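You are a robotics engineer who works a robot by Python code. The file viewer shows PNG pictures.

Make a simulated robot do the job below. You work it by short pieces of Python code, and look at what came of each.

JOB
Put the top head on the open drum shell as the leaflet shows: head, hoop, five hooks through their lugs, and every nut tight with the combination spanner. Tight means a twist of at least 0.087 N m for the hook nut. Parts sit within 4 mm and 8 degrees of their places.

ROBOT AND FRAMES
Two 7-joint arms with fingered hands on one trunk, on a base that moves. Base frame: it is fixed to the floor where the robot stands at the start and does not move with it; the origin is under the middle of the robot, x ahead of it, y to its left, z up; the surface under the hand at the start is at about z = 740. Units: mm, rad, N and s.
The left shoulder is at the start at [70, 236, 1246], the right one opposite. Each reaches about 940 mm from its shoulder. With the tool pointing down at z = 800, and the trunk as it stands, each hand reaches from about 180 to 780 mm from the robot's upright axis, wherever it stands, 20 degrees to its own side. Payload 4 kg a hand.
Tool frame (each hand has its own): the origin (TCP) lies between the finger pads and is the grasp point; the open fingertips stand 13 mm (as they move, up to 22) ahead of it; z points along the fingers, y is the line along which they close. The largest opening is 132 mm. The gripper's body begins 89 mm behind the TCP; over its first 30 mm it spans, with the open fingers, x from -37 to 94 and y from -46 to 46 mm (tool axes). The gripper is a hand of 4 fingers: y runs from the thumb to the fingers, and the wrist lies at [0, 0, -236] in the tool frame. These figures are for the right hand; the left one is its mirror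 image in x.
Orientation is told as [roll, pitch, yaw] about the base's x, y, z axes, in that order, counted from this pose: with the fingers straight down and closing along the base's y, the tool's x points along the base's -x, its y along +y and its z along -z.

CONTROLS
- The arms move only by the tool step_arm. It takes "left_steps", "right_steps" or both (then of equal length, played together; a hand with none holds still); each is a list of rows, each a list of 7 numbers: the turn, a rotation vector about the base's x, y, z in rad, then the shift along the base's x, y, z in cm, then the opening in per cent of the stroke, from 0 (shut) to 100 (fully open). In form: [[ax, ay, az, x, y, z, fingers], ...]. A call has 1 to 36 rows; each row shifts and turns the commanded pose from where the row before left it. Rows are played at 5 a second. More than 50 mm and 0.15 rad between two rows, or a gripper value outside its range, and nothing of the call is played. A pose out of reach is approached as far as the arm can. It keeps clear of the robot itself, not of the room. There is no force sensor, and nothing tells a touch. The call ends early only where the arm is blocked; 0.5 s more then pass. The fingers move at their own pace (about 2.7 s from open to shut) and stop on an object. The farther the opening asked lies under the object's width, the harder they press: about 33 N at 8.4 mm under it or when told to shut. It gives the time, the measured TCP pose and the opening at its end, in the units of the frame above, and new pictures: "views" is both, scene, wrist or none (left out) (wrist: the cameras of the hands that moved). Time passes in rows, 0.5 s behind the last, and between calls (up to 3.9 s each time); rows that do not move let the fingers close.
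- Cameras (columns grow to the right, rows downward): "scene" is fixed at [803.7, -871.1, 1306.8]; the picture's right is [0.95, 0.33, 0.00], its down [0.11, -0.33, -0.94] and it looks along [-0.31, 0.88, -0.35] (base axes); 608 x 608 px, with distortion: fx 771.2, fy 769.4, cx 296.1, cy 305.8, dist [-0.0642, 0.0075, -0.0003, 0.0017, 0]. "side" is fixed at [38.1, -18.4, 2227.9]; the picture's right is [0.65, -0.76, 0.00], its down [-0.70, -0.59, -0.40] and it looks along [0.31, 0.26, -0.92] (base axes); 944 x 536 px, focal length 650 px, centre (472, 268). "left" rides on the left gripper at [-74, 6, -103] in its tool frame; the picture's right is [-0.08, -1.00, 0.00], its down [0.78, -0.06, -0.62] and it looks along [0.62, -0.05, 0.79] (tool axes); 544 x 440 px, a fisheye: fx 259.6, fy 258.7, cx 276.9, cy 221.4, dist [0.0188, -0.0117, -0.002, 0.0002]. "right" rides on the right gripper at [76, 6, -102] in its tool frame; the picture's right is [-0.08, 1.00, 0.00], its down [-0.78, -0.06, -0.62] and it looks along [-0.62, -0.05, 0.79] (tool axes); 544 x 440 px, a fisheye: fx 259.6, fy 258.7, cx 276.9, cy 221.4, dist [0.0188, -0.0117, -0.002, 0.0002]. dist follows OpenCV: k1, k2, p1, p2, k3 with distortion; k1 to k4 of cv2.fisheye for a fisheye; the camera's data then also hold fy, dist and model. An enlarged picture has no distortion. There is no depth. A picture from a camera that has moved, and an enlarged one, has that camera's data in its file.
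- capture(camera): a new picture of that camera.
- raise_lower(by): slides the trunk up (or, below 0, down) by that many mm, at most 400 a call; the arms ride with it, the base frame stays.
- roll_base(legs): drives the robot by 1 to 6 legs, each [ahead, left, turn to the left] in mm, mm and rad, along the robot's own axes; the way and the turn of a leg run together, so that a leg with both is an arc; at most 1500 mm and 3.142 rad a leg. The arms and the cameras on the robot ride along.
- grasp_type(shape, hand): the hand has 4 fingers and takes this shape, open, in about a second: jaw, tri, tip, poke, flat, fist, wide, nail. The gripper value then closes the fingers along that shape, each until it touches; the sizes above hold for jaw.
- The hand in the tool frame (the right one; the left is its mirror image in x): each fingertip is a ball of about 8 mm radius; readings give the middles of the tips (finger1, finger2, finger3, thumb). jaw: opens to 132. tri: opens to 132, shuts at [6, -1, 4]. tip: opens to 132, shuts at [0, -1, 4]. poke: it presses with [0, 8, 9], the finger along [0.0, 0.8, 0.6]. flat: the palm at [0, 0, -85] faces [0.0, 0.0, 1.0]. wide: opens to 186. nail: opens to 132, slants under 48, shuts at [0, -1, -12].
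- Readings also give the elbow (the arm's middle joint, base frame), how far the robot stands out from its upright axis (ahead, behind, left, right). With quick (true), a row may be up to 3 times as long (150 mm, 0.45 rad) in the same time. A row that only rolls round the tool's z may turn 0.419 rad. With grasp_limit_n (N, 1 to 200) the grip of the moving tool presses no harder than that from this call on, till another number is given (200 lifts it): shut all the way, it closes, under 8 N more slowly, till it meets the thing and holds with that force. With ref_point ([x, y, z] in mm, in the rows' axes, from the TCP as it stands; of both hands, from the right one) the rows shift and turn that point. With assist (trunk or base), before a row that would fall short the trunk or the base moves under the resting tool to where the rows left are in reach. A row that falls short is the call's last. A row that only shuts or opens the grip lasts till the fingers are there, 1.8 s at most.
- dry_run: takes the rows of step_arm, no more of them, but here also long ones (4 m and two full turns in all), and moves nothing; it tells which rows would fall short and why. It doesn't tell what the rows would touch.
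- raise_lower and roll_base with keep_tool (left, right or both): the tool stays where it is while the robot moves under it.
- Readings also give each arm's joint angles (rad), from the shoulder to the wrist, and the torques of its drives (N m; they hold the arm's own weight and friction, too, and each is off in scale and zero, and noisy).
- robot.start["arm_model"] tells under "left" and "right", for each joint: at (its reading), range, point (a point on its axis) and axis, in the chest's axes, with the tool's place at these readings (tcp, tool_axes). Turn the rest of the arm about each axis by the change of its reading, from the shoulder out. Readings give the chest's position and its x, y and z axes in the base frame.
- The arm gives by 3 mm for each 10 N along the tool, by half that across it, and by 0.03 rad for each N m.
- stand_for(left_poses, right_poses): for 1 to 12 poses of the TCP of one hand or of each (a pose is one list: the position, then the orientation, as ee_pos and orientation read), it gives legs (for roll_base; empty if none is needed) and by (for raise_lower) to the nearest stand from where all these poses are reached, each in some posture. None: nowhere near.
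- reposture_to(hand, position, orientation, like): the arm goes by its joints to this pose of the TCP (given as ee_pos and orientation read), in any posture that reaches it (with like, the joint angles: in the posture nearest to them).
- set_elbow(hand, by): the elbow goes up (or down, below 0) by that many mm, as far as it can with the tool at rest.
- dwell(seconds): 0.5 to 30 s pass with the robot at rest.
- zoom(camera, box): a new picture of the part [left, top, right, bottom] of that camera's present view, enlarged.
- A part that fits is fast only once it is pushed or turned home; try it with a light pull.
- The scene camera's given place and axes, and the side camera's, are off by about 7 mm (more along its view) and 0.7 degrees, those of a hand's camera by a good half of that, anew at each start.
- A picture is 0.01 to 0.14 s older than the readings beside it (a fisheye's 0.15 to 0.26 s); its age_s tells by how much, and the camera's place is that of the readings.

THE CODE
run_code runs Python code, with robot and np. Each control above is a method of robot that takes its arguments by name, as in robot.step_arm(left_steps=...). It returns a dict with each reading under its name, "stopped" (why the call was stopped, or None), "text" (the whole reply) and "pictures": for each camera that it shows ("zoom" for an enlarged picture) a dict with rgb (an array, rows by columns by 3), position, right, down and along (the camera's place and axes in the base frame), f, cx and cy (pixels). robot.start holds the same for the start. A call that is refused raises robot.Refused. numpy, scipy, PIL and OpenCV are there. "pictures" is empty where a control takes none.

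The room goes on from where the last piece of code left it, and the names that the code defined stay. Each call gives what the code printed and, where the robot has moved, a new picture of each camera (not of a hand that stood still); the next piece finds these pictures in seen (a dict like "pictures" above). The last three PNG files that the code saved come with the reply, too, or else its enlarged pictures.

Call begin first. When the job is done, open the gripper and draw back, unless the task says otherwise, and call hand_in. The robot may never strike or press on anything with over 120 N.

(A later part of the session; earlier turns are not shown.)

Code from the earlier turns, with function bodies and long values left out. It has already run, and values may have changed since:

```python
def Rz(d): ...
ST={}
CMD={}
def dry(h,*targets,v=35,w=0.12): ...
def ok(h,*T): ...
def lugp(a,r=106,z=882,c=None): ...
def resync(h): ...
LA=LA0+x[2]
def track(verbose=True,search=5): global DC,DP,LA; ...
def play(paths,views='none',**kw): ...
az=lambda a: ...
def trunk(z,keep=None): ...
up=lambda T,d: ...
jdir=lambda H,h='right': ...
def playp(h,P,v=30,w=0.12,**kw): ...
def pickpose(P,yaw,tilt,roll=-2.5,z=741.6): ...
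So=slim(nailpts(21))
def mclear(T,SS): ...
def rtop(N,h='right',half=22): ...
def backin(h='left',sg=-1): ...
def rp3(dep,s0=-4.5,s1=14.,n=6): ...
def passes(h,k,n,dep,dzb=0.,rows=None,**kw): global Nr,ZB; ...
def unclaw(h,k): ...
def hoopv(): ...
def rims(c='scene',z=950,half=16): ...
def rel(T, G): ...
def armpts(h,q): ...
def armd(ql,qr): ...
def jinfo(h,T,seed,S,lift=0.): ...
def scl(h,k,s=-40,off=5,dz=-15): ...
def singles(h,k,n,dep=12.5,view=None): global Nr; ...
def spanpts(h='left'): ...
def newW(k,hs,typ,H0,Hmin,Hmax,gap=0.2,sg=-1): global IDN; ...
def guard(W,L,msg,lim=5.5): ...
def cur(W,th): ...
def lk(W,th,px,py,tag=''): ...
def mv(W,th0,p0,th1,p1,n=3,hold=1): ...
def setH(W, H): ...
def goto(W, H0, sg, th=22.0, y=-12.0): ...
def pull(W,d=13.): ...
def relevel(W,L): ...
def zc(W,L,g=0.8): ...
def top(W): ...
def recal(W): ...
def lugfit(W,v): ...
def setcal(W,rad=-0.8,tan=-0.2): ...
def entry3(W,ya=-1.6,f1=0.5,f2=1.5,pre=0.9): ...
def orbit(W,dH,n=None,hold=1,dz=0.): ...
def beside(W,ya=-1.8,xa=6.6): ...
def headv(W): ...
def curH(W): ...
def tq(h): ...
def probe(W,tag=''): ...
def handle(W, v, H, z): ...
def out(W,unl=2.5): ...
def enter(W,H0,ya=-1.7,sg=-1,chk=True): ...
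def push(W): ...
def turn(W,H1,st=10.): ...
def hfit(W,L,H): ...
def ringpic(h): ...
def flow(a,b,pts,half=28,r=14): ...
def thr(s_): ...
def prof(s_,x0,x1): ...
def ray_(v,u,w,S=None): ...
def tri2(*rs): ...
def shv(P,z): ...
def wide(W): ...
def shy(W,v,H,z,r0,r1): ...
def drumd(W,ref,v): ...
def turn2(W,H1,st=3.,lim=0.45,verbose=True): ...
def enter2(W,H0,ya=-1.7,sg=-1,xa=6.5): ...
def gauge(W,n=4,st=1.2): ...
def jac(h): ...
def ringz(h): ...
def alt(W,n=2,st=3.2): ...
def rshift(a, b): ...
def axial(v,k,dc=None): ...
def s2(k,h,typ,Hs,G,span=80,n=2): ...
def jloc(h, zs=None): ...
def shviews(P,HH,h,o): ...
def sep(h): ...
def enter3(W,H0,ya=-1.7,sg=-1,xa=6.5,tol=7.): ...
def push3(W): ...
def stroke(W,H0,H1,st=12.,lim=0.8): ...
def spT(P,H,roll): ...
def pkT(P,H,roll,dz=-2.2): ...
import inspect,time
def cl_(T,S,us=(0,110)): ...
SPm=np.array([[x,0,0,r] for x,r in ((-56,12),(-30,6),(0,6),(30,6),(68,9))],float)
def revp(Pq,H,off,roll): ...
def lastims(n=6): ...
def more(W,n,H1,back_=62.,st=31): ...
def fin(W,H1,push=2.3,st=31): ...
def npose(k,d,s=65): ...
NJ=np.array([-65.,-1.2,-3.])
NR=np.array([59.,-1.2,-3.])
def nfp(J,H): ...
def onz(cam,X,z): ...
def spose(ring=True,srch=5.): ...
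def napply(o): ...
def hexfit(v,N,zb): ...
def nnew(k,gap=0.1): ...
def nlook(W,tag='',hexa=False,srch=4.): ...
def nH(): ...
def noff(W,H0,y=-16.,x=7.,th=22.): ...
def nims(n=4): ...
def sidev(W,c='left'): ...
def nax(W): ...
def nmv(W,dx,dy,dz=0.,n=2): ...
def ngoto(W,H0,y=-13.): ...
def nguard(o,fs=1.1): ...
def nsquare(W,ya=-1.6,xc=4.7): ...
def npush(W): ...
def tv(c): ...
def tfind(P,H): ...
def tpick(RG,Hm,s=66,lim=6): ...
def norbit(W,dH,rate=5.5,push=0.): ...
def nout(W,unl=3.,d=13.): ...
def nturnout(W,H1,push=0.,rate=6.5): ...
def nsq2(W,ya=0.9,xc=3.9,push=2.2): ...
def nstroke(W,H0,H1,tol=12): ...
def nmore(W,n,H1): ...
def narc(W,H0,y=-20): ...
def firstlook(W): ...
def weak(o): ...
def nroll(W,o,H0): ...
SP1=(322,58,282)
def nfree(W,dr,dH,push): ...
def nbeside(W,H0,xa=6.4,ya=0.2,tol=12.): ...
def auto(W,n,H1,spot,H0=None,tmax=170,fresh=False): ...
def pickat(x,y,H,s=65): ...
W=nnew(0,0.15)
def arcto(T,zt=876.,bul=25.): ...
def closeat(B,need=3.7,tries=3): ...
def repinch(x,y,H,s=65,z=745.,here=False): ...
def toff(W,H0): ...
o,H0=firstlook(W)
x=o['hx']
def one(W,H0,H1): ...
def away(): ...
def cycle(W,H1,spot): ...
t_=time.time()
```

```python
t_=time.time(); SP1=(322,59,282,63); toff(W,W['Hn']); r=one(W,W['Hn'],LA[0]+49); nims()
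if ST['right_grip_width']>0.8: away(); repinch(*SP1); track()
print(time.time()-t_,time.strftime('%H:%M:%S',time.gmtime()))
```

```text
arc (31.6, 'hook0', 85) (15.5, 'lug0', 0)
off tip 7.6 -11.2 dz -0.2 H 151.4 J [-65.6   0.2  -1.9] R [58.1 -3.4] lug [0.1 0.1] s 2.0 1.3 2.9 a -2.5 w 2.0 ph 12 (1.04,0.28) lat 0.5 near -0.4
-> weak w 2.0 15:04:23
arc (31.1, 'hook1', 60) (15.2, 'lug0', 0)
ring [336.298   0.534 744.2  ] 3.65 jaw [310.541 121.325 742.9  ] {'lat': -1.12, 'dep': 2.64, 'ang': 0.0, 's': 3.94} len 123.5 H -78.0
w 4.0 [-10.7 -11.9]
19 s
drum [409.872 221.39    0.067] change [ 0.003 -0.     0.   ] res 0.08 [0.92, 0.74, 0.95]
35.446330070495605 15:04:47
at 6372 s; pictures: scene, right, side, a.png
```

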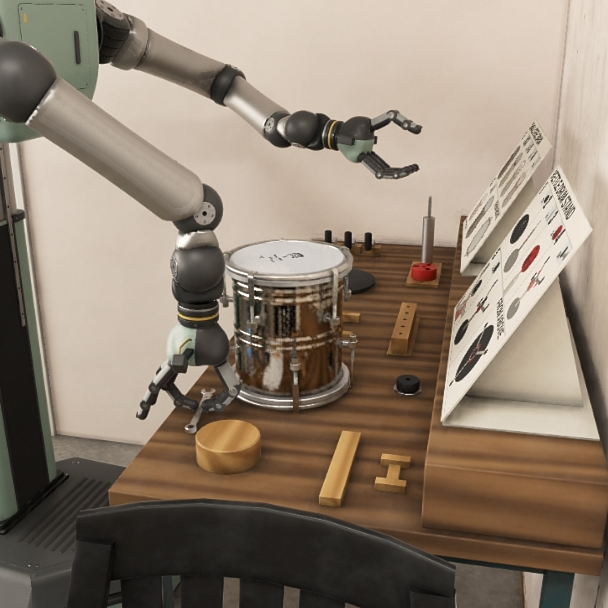

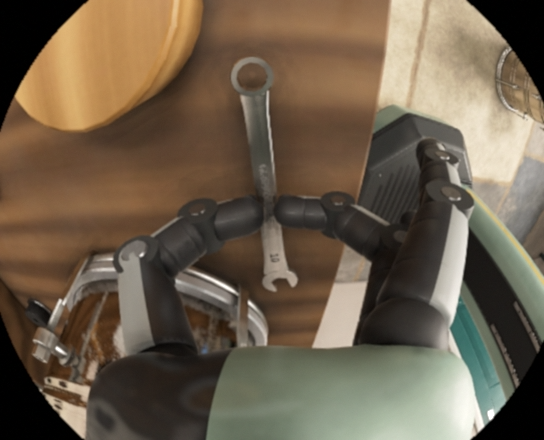

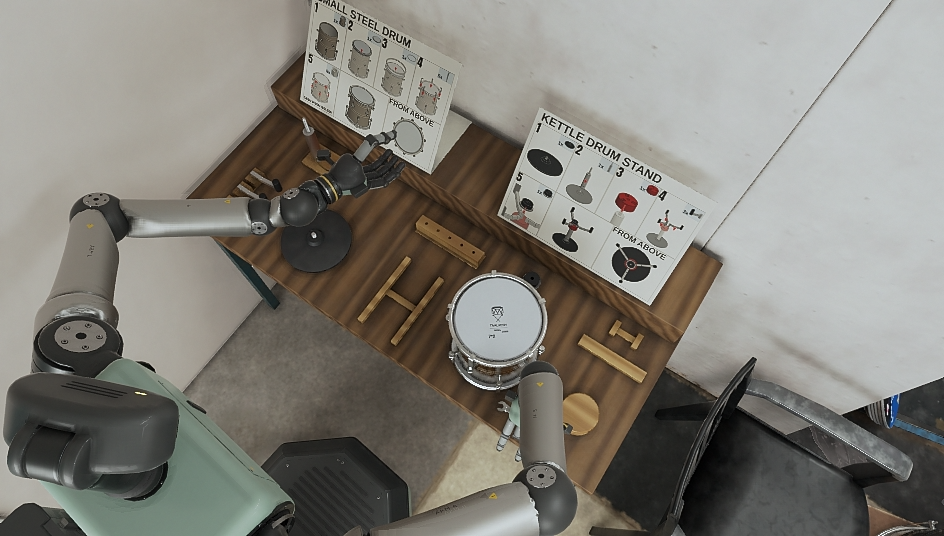

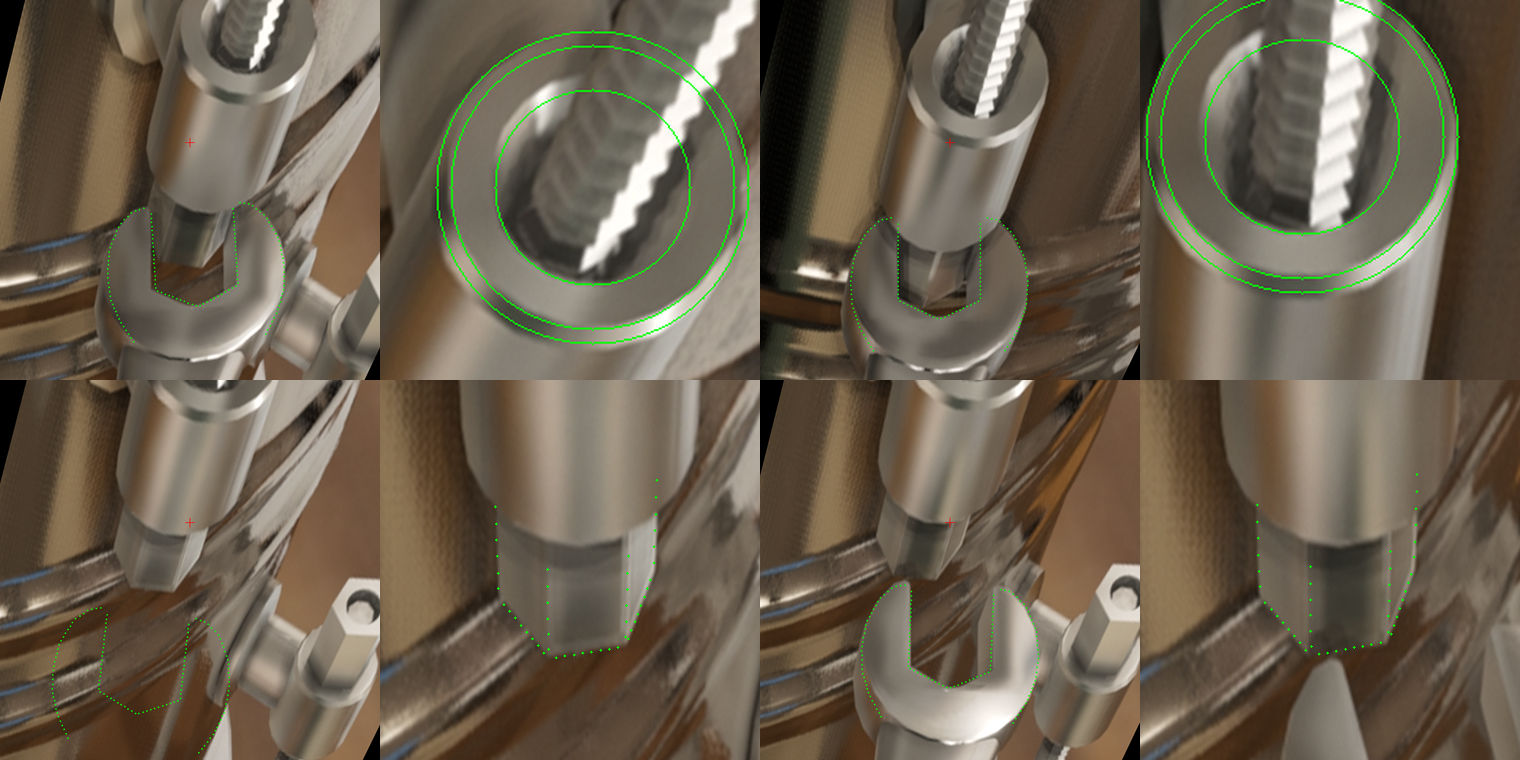

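```python
t_=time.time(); done=0
while True:
    toff(W,W['Hn']); r=one(W,W['Hn'],LA[0]+49); nims(); done+=r=='ok'
    if ST['right_grip_width']<0.8: break
    away(); repinch(*SP1); d=track()
    if done>=1 or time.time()-t_>75: break
print(done,W['turned'],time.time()-t_,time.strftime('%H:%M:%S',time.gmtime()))
```

```text
arc (29.1, 'hook0', 85) (15.8, 'lug0', 0)
off tip 7.4 -12.0 dz 0.4 H 154.6 J [-62.4   0.3  -2.3] R [61.4 -2.3] lug [ 0.6 -0.5] s 1.3 1.4 2.4 a 0.0 w 1.5 ph 8 (1.03,0.23) lat 0.3 near -0.2
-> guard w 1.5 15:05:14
arc (31.1, 'hook1', 60) (27.7, 'lug0', 0)
ring [333.723  -2.587 744.2  ] 3.69 jaw [309.046 118.369 742.9  ] {'lat': 0.88, 'dep': 2.08, 'ang': 0.0, 's': 3.88} len 123.5 H -78.5
w 4.1 [-11.3 -12.5]
19 s
drum [409.872 221.389   0.067] change [-0.    -0.001 -0.   ] res 0.08 [0.92, 0.74, 0.95]
arc (28.6, 'hook0', 85) (16.0, 'lug0', 0)
off tip 4.1 -11.2 dz -0.6 H 154.5 J [-64.    0.2  -2.3] R [59.7 -3.3] lug [-0.9  0.6] s 1.5 1.4 2.5 a 0.5 w 4.4 ph 9 (0.88,0.12) lat 0.4 near -0.4
beside tip 7.9 -4.2 dz -0.4 H 152.8 J [-64.1  -0.1  -2.9] R [59.7 -3.3] lug [0.9 0.1] s 1.5 1.3 9.0 a 1.0 w 4.4 
beside tip 5.9 -0.2 dz -0.8 H 152.3 J [-64.1  -1.2  -2.8] R [59.7 -3.3] lug [-0.4 -0.3] s 1.7 1.3 9.0 a 0.5 w 3.4 
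in tip 5.3 2.1 dz -1.2 H 176.1 J [-62.9  -0.5  -3.7] R [60.8 -5.9] lug [-2.5  0.7] s 1.2 1.5 3.0 a 3.0 w 2.0 
== stroke 0 turned 175 15+14 s
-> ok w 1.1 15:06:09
arc (28.9, 'hoop', 83) (11.9, 'lug0', 0)
ring [331.903  -3.401 744.2  ] 3.56 jaw [310.82  117.632 742.9  ] {'lat': -0.4, 'dep': 3.44, 'ang': -1.5, 's': 3.84} len 122.9 H -80.1
w 4.3 [-11.  -13.3]
17 s
drum [409.867 221.38    0.09 ] change [-0.004 -0.01   0.023] res 0.09 [0.92, 0.74, 0.95]
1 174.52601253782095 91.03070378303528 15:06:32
at 6432 s; pictures: scene, right, side, c.png, a.png
```

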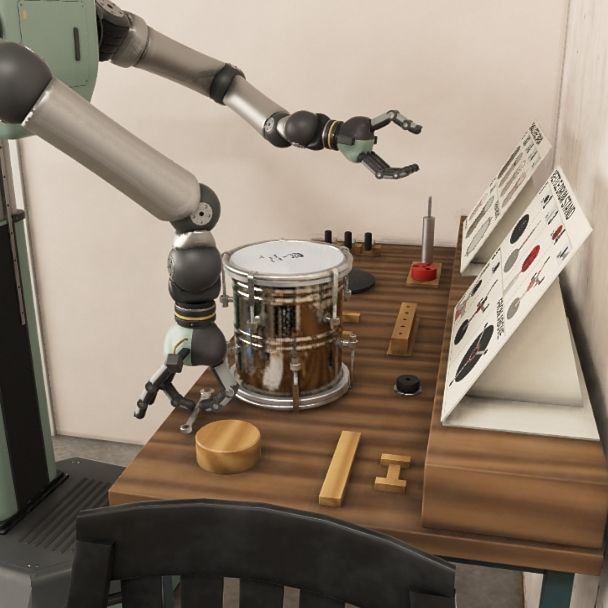

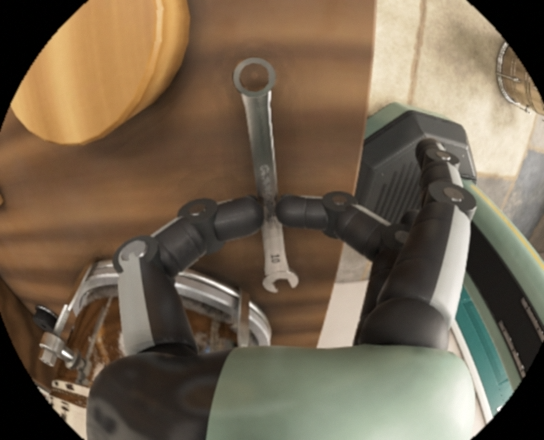

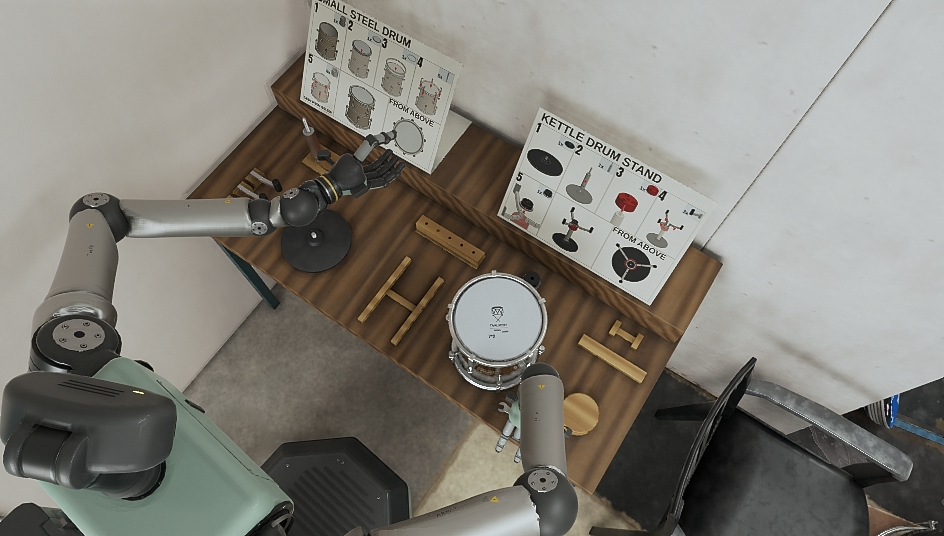

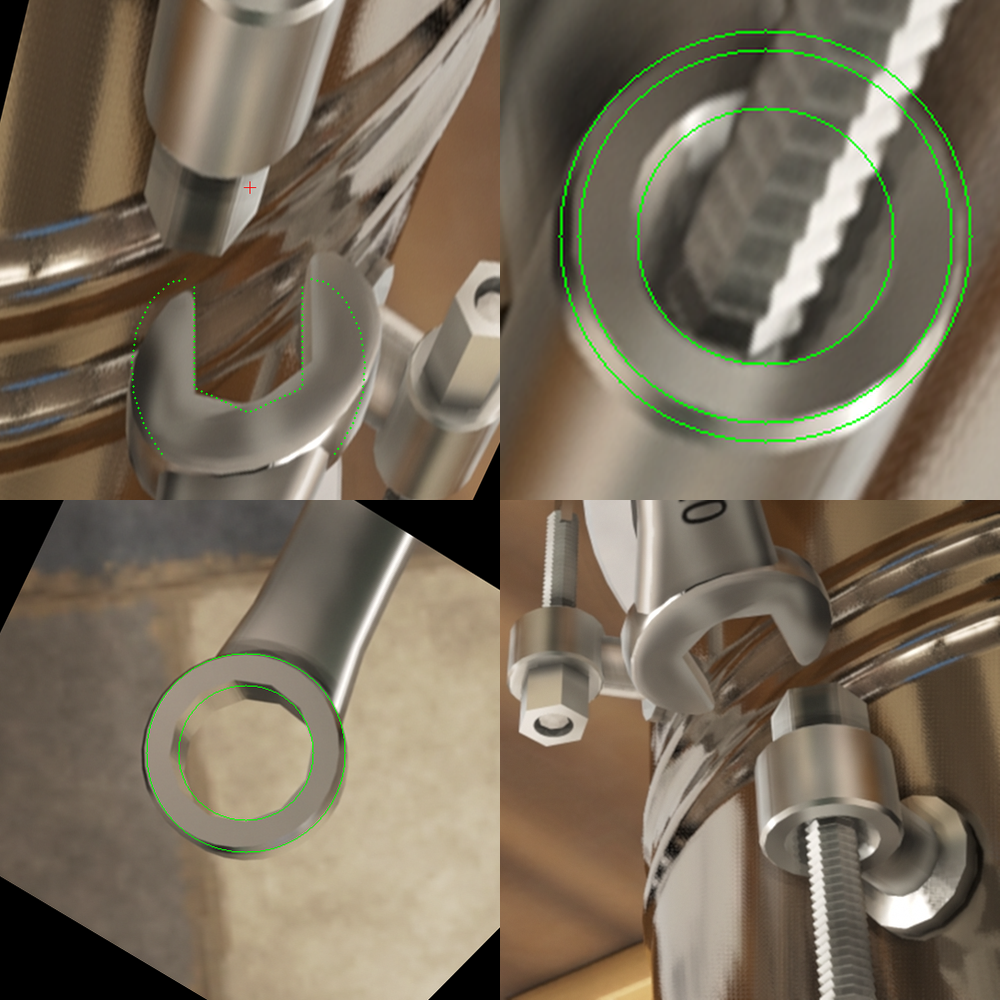

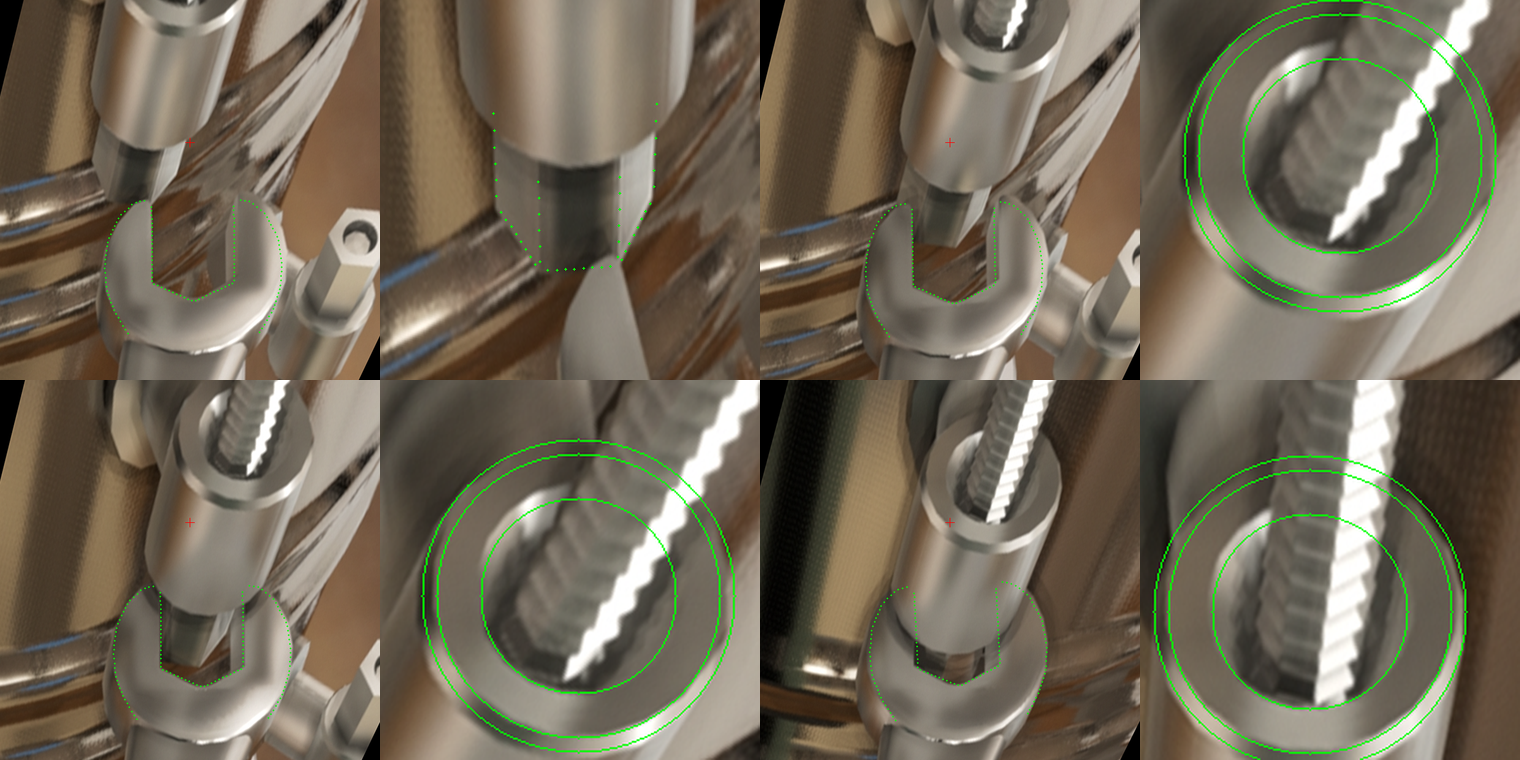

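```python
t_=time.time(); res=[]
for x in range(285,406,15):
    for y in (345,355,365,375,385):
        for H in range(150,216,10):
            p=np.array([x,y,743.]); 
            if (p+az(H)*60)[0]<235: continue
            c0=cl_((p-az(H)*7,Rz(H)),SPm,(0,))
            if c0[0]<3: continue
            c1=cl_(pickpose(p,H+180,0),So,(0,70)); res.append((round(min(c0[0],c1[0]),1),x,y,H,c1[1]))
res.sort(reverse=True); print(res[:5],time.time()-t_)
W=nnew(4,0.05); W['cal']=-1.5*az(LA[4]); W4=W; W['H0']=LA[4]-12; T=noff(W,W['H0'],y=-20); C=CMD['right']; y1=W['H0']-22+180-360
Pp=[(np.r_[C[0][:2],1000.],C[1])]+[pickpose(C[0]*(1-s)+T[0]*s,102+(y1-102)*s,0,z=1005.) for s in np.linspace(0,1,6)[1:]]+[up(T,110),T]
good=ok('right',*Pp,nfp(lugp(LA[4],105.5,875.7),LA[4]+49)); print(good,min(mclear(Q,[So]) for Q in Pp))
if good: playp('right',Pp,v=25,w=0.12); resync('right'); W['ls']=7.; o,H0=firstlook(W)
print(time.time()-t_)
```

```text
[(-8.5, 405, 375, 160, 'H'), (-8.5, 405, 365, 160, 'H'), (-8.5, 405, 365, 150, 'H'), (-8.5, 390, 375, 200, 'H'), (-8.5, 390, 375, 160, 'H')] 1.154313325881958
right hand would fall short: row 9 (row 9: joint 3, 7 at its end (1 is at the shoulder); short by 86.0 mm and 1.326 rad; another posture of the arm reaches the last pose; with assist the robot looks for a place from which the rows are in reach)
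right fingertips at the last pose, as now bent (base frame): [[304.0, 421.0, 873.0], [305.0, 344.0, 884.0], [349.0, 408.0, 874.0], [299.0, 323.0, 885.0]]
False (29.5, 'hook4', 85)
1.7273318767547607
at 6432 s; pictures: scene, side
```

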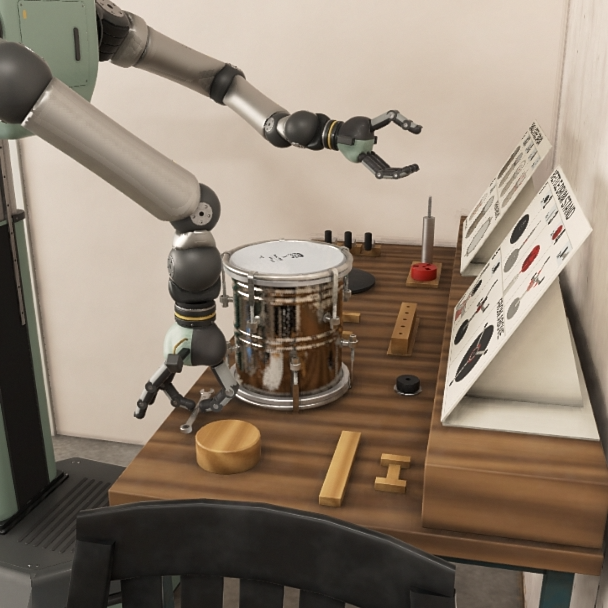

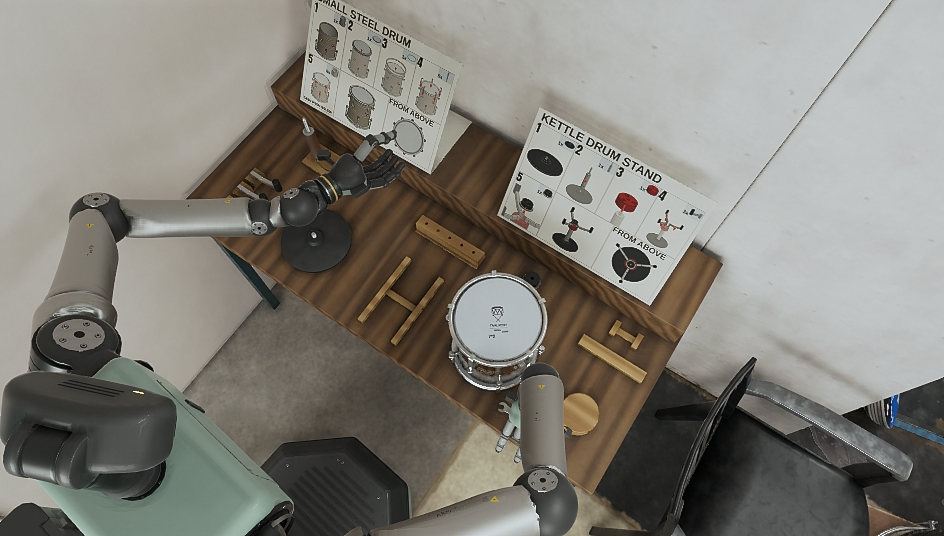

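```python
t_=time.time(); W['H0']=102.7; T=noff(W,102.7,y=-20); y1=102.7-22+180-360; N4=lugp(LA[4],105.5,875.7)
def plan():
    C=CMD['right']; return [(np.r_[C[0][:2],1000.],C[1])]+[pickpose(C[0]*(1-s)+T[0]*s,102+(y1-102)*s,0,z=1005.) for s in np.linspace(0,1,6)[1:]]+[up(T,110),T]
sw=[nfp(N4,H) for H in (88,103,118,133,148,163)]; print(dry('right',*plan(),*sw)[:330]); good=dry('right',*plan(),*sw).startswith('every')
if not good: trunk(1235,'right'); print(dry('right',*plan(),*sw)[:330]); good=dry('right',*plan(),*sw).startswith('every')
if good: playp('right',plan(),v=25,w=0.12); resync('right'); W['ls']=7.; o,H0=firstlook(W)
print(good, ST['right_joint angles'], time.time()-t_)
```

```text
every row is in reach
right fingertips at the last pose, as now bent (base frame): [[307.0, 422.0, 873.0], [306.0, 345.0, 884.0], [351.0, 409.0, 874.0], [299.0, 324.0, 885.0]]
first tip 8.0 -20.8 dz 2.5 H 81.1 J [-62.9  -0.3  -2.5] R [60.9 -3.5] lug [-0.5  1.8] s 2.4 1.4 3.4 a -1.5 w 3.3 ph 52 (1.30,0.36) lat -0.1 near -0.6
H0 457.9 rel -17.59351902327097
True [1.538, -0.136, -2.009, 0.988, -1.182, 0.166, 2.93] 16.221269607543945
at 6443 s; pictures: scene, right, side, a.png
```

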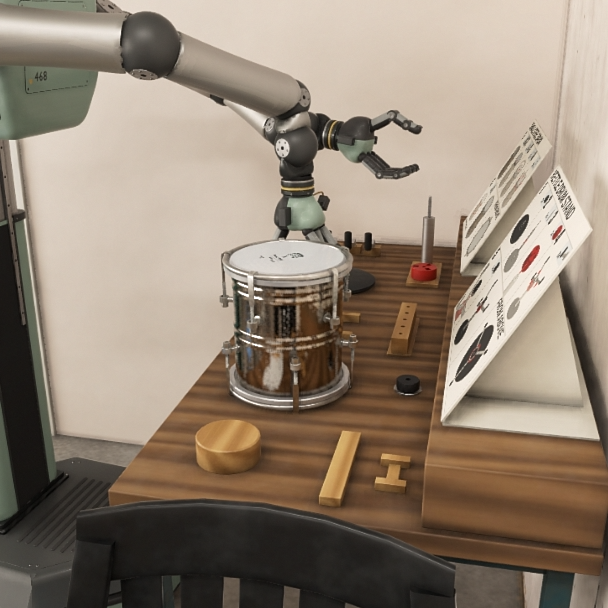

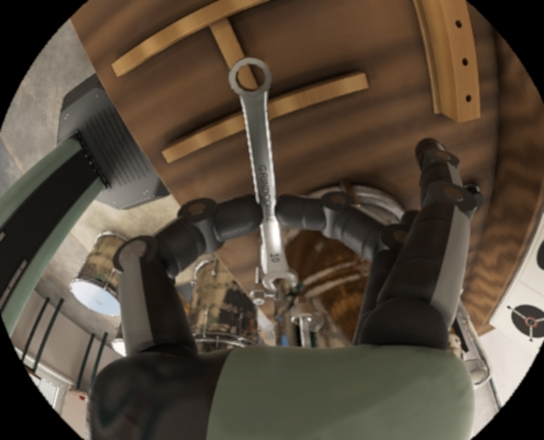

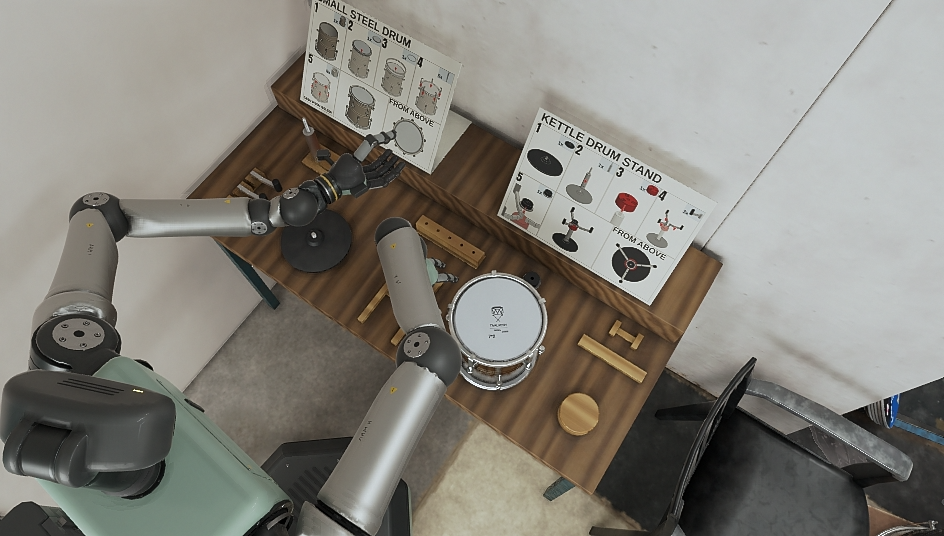

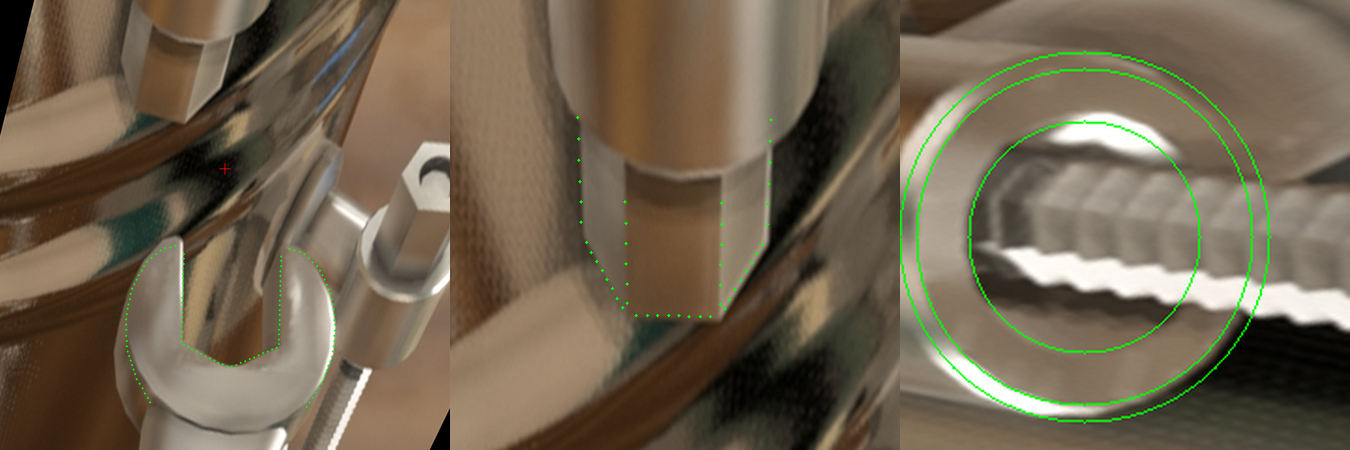

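```python
import time,inspect
t0=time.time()
try:
    r=one(W,99.,163.)
    print(r)
    nims()
except Exception as e:
    import traceback; traceback.print_exc()
print(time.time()-t0, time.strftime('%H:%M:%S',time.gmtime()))
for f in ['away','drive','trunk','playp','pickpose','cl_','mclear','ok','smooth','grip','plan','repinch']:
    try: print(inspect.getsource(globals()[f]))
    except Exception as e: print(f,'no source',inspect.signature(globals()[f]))
```

```text
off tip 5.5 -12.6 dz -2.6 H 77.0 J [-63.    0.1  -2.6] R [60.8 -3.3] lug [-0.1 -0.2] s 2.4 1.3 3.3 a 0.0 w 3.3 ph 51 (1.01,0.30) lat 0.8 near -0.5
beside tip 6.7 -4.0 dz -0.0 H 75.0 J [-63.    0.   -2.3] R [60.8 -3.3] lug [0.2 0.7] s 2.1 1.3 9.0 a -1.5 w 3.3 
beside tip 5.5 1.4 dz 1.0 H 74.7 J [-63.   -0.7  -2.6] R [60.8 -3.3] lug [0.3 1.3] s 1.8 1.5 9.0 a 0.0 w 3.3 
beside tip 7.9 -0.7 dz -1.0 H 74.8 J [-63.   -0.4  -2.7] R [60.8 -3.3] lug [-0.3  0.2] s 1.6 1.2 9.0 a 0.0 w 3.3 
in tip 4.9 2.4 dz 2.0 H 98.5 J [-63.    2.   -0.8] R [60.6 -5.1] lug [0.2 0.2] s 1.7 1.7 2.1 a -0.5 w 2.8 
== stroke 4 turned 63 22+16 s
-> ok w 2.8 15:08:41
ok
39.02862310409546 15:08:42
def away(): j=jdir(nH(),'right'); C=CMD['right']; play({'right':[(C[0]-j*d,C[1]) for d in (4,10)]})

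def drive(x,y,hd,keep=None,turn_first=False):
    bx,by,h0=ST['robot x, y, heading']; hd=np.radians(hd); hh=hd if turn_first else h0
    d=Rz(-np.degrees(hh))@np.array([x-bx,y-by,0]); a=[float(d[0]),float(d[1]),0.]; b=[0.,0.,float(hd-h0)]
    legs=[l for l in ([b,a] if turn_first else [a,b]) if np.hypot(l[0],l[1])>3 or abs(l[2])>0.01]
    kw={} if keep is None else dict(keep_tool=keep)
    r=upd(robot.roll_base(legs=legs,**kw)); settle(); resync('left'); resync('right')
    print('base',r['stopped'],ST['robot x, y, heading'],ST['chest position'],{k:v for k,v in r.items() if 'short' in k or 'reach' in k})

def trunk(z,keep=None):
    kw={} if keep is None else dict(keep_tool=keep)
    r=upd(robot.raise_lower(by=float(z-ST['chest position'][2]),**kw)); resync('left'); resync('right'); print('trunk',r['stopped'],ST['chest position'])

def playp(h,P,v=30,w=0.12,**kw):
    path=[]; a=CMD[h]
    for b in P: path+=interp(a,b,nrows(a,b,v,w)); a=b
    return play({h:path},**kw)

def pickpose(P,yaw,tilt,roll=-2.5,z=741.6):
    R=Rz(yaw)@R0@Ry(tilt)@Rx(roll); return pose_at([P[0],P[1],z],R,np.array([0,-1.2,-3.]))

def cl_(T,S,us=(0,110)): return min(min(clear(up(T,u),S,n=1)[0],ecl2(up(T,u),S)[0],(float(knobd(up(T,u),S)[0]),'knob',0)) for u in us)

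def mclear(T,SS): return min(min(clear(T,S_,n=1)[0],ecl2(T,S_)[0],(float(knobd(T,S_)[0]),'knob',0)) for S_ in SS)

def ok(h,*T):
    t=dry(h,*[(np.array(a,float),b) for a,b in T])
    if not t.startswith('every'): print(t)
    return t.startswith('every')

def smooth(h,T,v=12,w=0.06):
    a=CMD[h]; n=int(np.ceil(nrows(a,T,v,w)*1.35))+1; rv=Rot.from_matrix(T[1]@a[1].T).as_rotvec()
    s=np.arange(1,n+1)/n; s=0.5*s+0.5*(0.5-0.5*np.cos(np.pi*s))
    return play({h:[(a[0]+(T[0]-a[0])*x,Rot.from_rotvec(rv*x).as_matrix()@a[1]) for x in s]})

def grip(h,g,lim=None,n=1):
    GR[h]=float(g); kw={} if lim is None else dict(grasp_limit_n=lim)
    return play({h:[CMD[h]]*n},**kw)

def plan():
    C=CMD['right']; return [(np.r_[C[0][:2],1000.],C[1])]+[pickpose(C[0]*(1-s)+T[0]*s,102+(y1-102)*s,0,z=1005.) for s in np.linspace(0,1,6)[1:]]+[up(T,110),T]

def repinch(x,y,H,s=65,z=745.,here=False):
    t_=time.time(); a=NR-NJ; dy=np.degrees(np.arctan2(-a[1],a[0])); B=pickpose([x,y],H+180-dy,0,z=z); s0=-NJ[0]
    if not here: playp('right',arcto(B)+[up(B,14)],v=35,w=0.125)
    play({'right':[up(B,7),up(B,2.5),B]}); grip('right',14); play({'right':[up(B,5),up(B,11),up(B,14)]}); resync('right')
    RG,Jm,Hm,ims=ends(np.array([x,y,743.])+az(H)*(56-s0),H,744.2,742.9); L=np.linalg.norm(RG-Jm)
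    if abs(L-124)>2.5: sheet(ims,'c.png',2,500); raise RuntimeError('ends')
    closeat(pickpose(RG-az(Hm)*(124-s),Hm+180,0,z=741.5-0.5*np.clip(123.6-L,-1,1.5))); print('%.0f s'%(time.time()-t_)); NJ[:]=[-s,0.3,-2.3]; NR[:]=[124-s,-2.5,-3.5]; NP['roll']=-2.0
at 6456 s; pictures: scene, right, side, a.png
```

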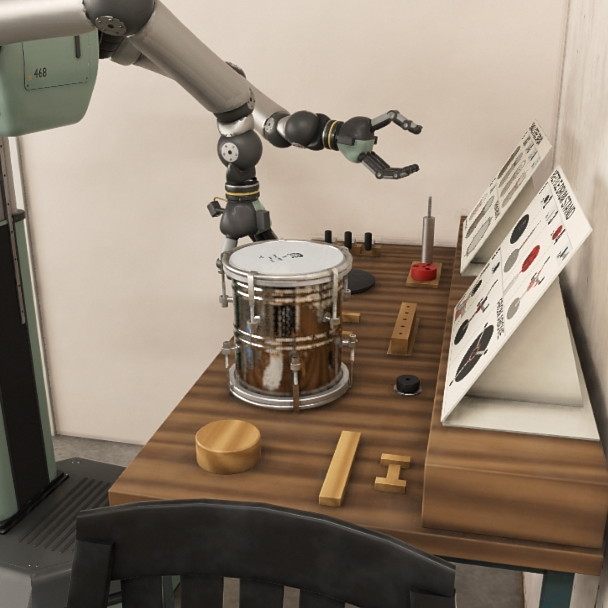

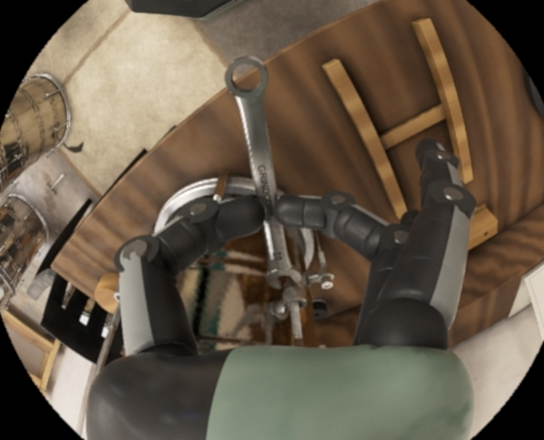

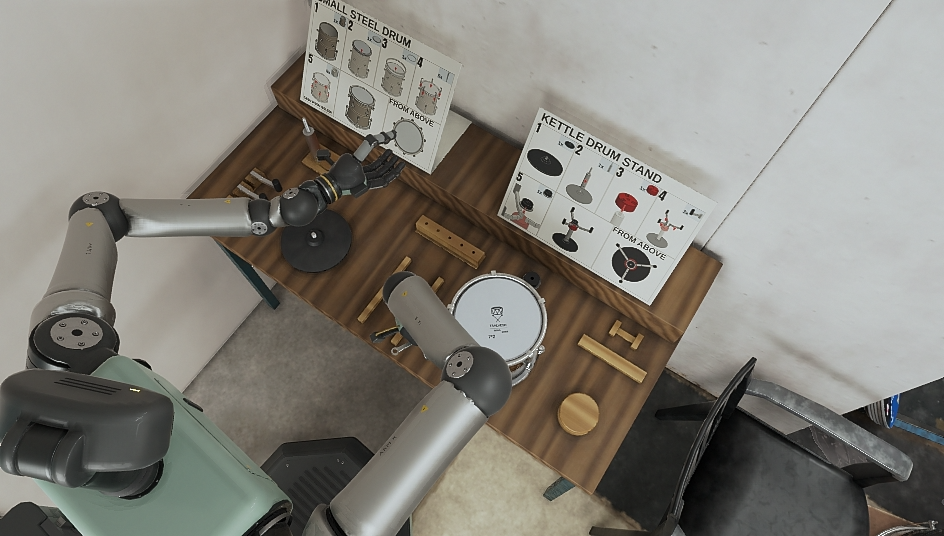

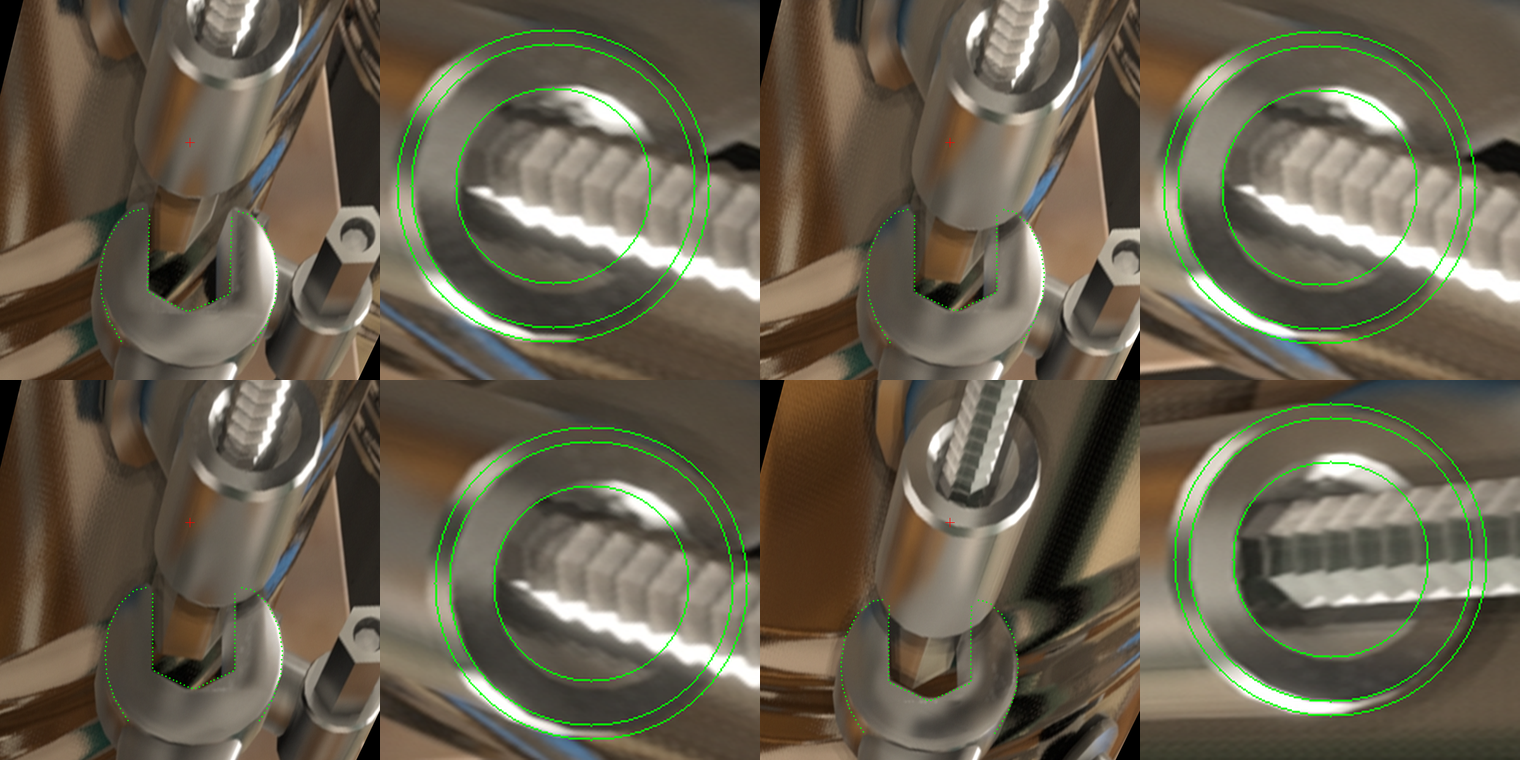

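```python
t0=time.time(); print(W.get('Hn'), y1, T[0], SP1)
away()
C=CMD['right']; yc=nH()-180
yc=(yc+180)%360-180
a=NR-NJ; dy=np.degrees(np.arctan2(-a[1],a[0])); B=pickpose([SP1[0],SP1[1]],SP1[2]+180-dy,0,z=745.)
P=[(np.r_[C[0][:2],1000.],C[1])]+[pickpose(C[0]*(1-s)+B[0]*s,yc+(102-dy-yc)*s,0,z=1005.) for s in np.linspace(0,1,5)[1:]]+[up(B,110),up(B,14)]
print(yc,dy)
if ok('right',*P):
    playp('right',P,v=35,w=0.125)
    repinch(*SP1,here=True)
print(time.time()-t0)
```

```text
99.5 -99.30000000000001 [367.101 406.745 872.882] (322, 59, 282, 63)
-19.55552431718695 3.296597149514699
ring [331.733  -3.595 744.2  ] 3.83 jaw [308.806 117.57  742.9  ] {'lat': 1.44, 'dep': 2.64, 'ang': -1.5, 's': 3.92} len 123.3 H -79.3
w 4.0 [-10.7 -13. ]
18 s
23.329418182373047
at 6475 s; pictures: scene, right, side, 13454_zoom.png, 13456_zoom.png
```

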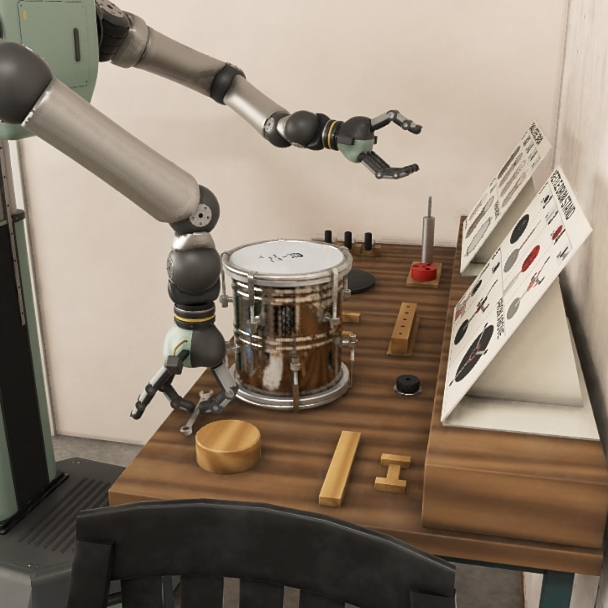

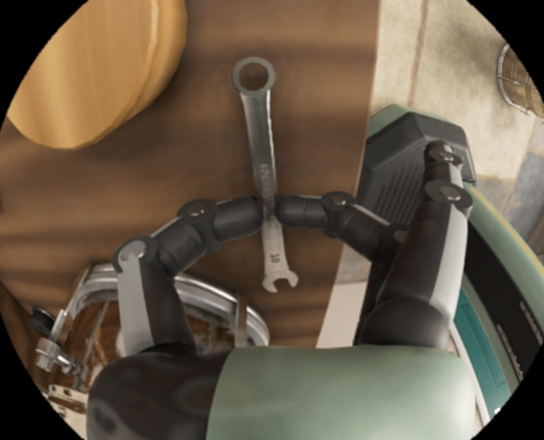

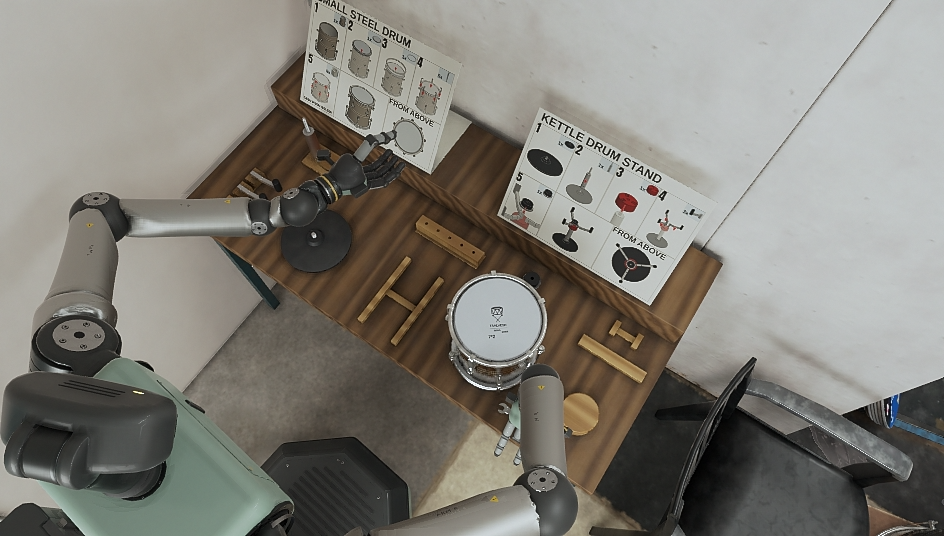

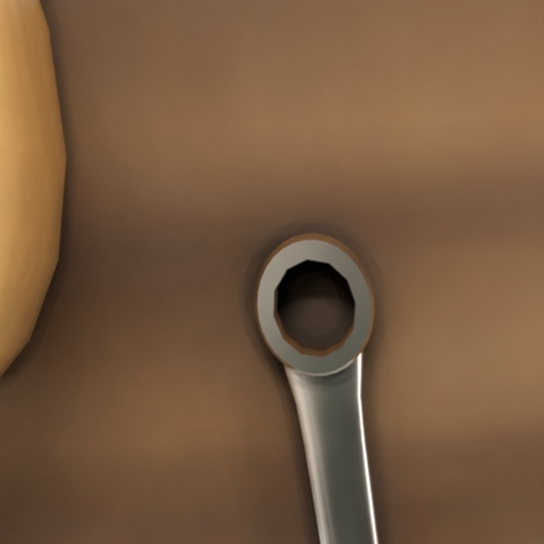

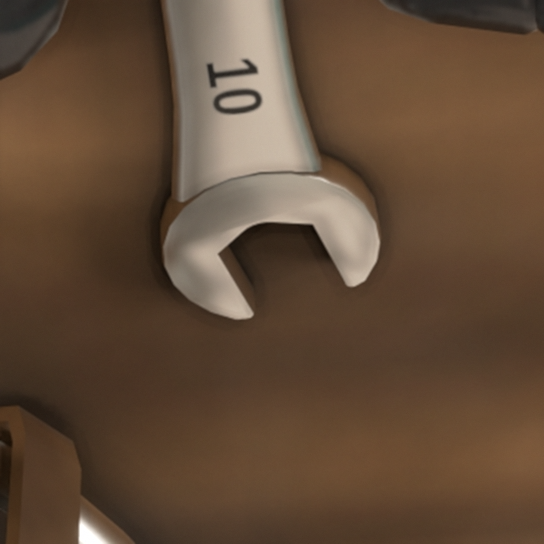

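```python
t0=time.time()
def back_sp1():
    away()
    C=CMD['right']; yc=(nH()-180+180)%360-180
    a=NR-NJ; dy=np.degrees(np.arctan2(-a[1],a[0])); B=pickpose([SP1[0],SP1[1]],SP1[2]+180-dy,0,z=745.)
    P=[(np.r_[C[0][:2],1000.],C[1])]+[pickpose(C[0]*(1-s)+B[0]*s,yc+(102-dy-yc)*s,0,z=1005.) for s in np.linspace(0,1,5)[1:]]+[up(B,110),up(B,14)]
    if ok('right',*P):
        playp('right',P,v=35,w=0.125)
        repinch(*SP1,here=True)
P=plan()
if ok('right',*P):
    playp('right',P,v=35,w=0.125)
    r=one(W,99.5,163.)
    print(r); nims()
    if r in('ok','weak'): back_sp1()
print(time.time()-t0, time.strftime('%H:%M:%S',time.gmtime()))
```

```text
off tip 7.5 -10.4 dz 1.8 H 77.8 J [-62.8   0.7  -2.3] R [61.  -2.2] lug [-1.3  1.8] s 1.3 1.4 3.1 a 0.0 w 3.2 ph 54 (1.18,0.37) lat 0.1 near -0.6
beside tip 7.7 -3.1 dz 0.1 H 77.3 J [-62.8   1.   -2. ] R [61.  -2.2] lug [-2.6 -0.9] s 1.1 1.5 9.0 a 0.0 w 3.1 
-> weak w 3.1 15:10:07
weak
ring [332.968  -1.763 744.2  ] 3.68 jaw [307.087 119.655 742.9  ] {'lat': 2.0, 'dep': -0.16, 'ang': 0.0, 's': 3.63} len 124.2 H -78.0
w 4.4 [-11.5 -13.7]
18 s
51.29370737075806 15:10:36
at 6512 s; pictures: scene, side, a.png
```

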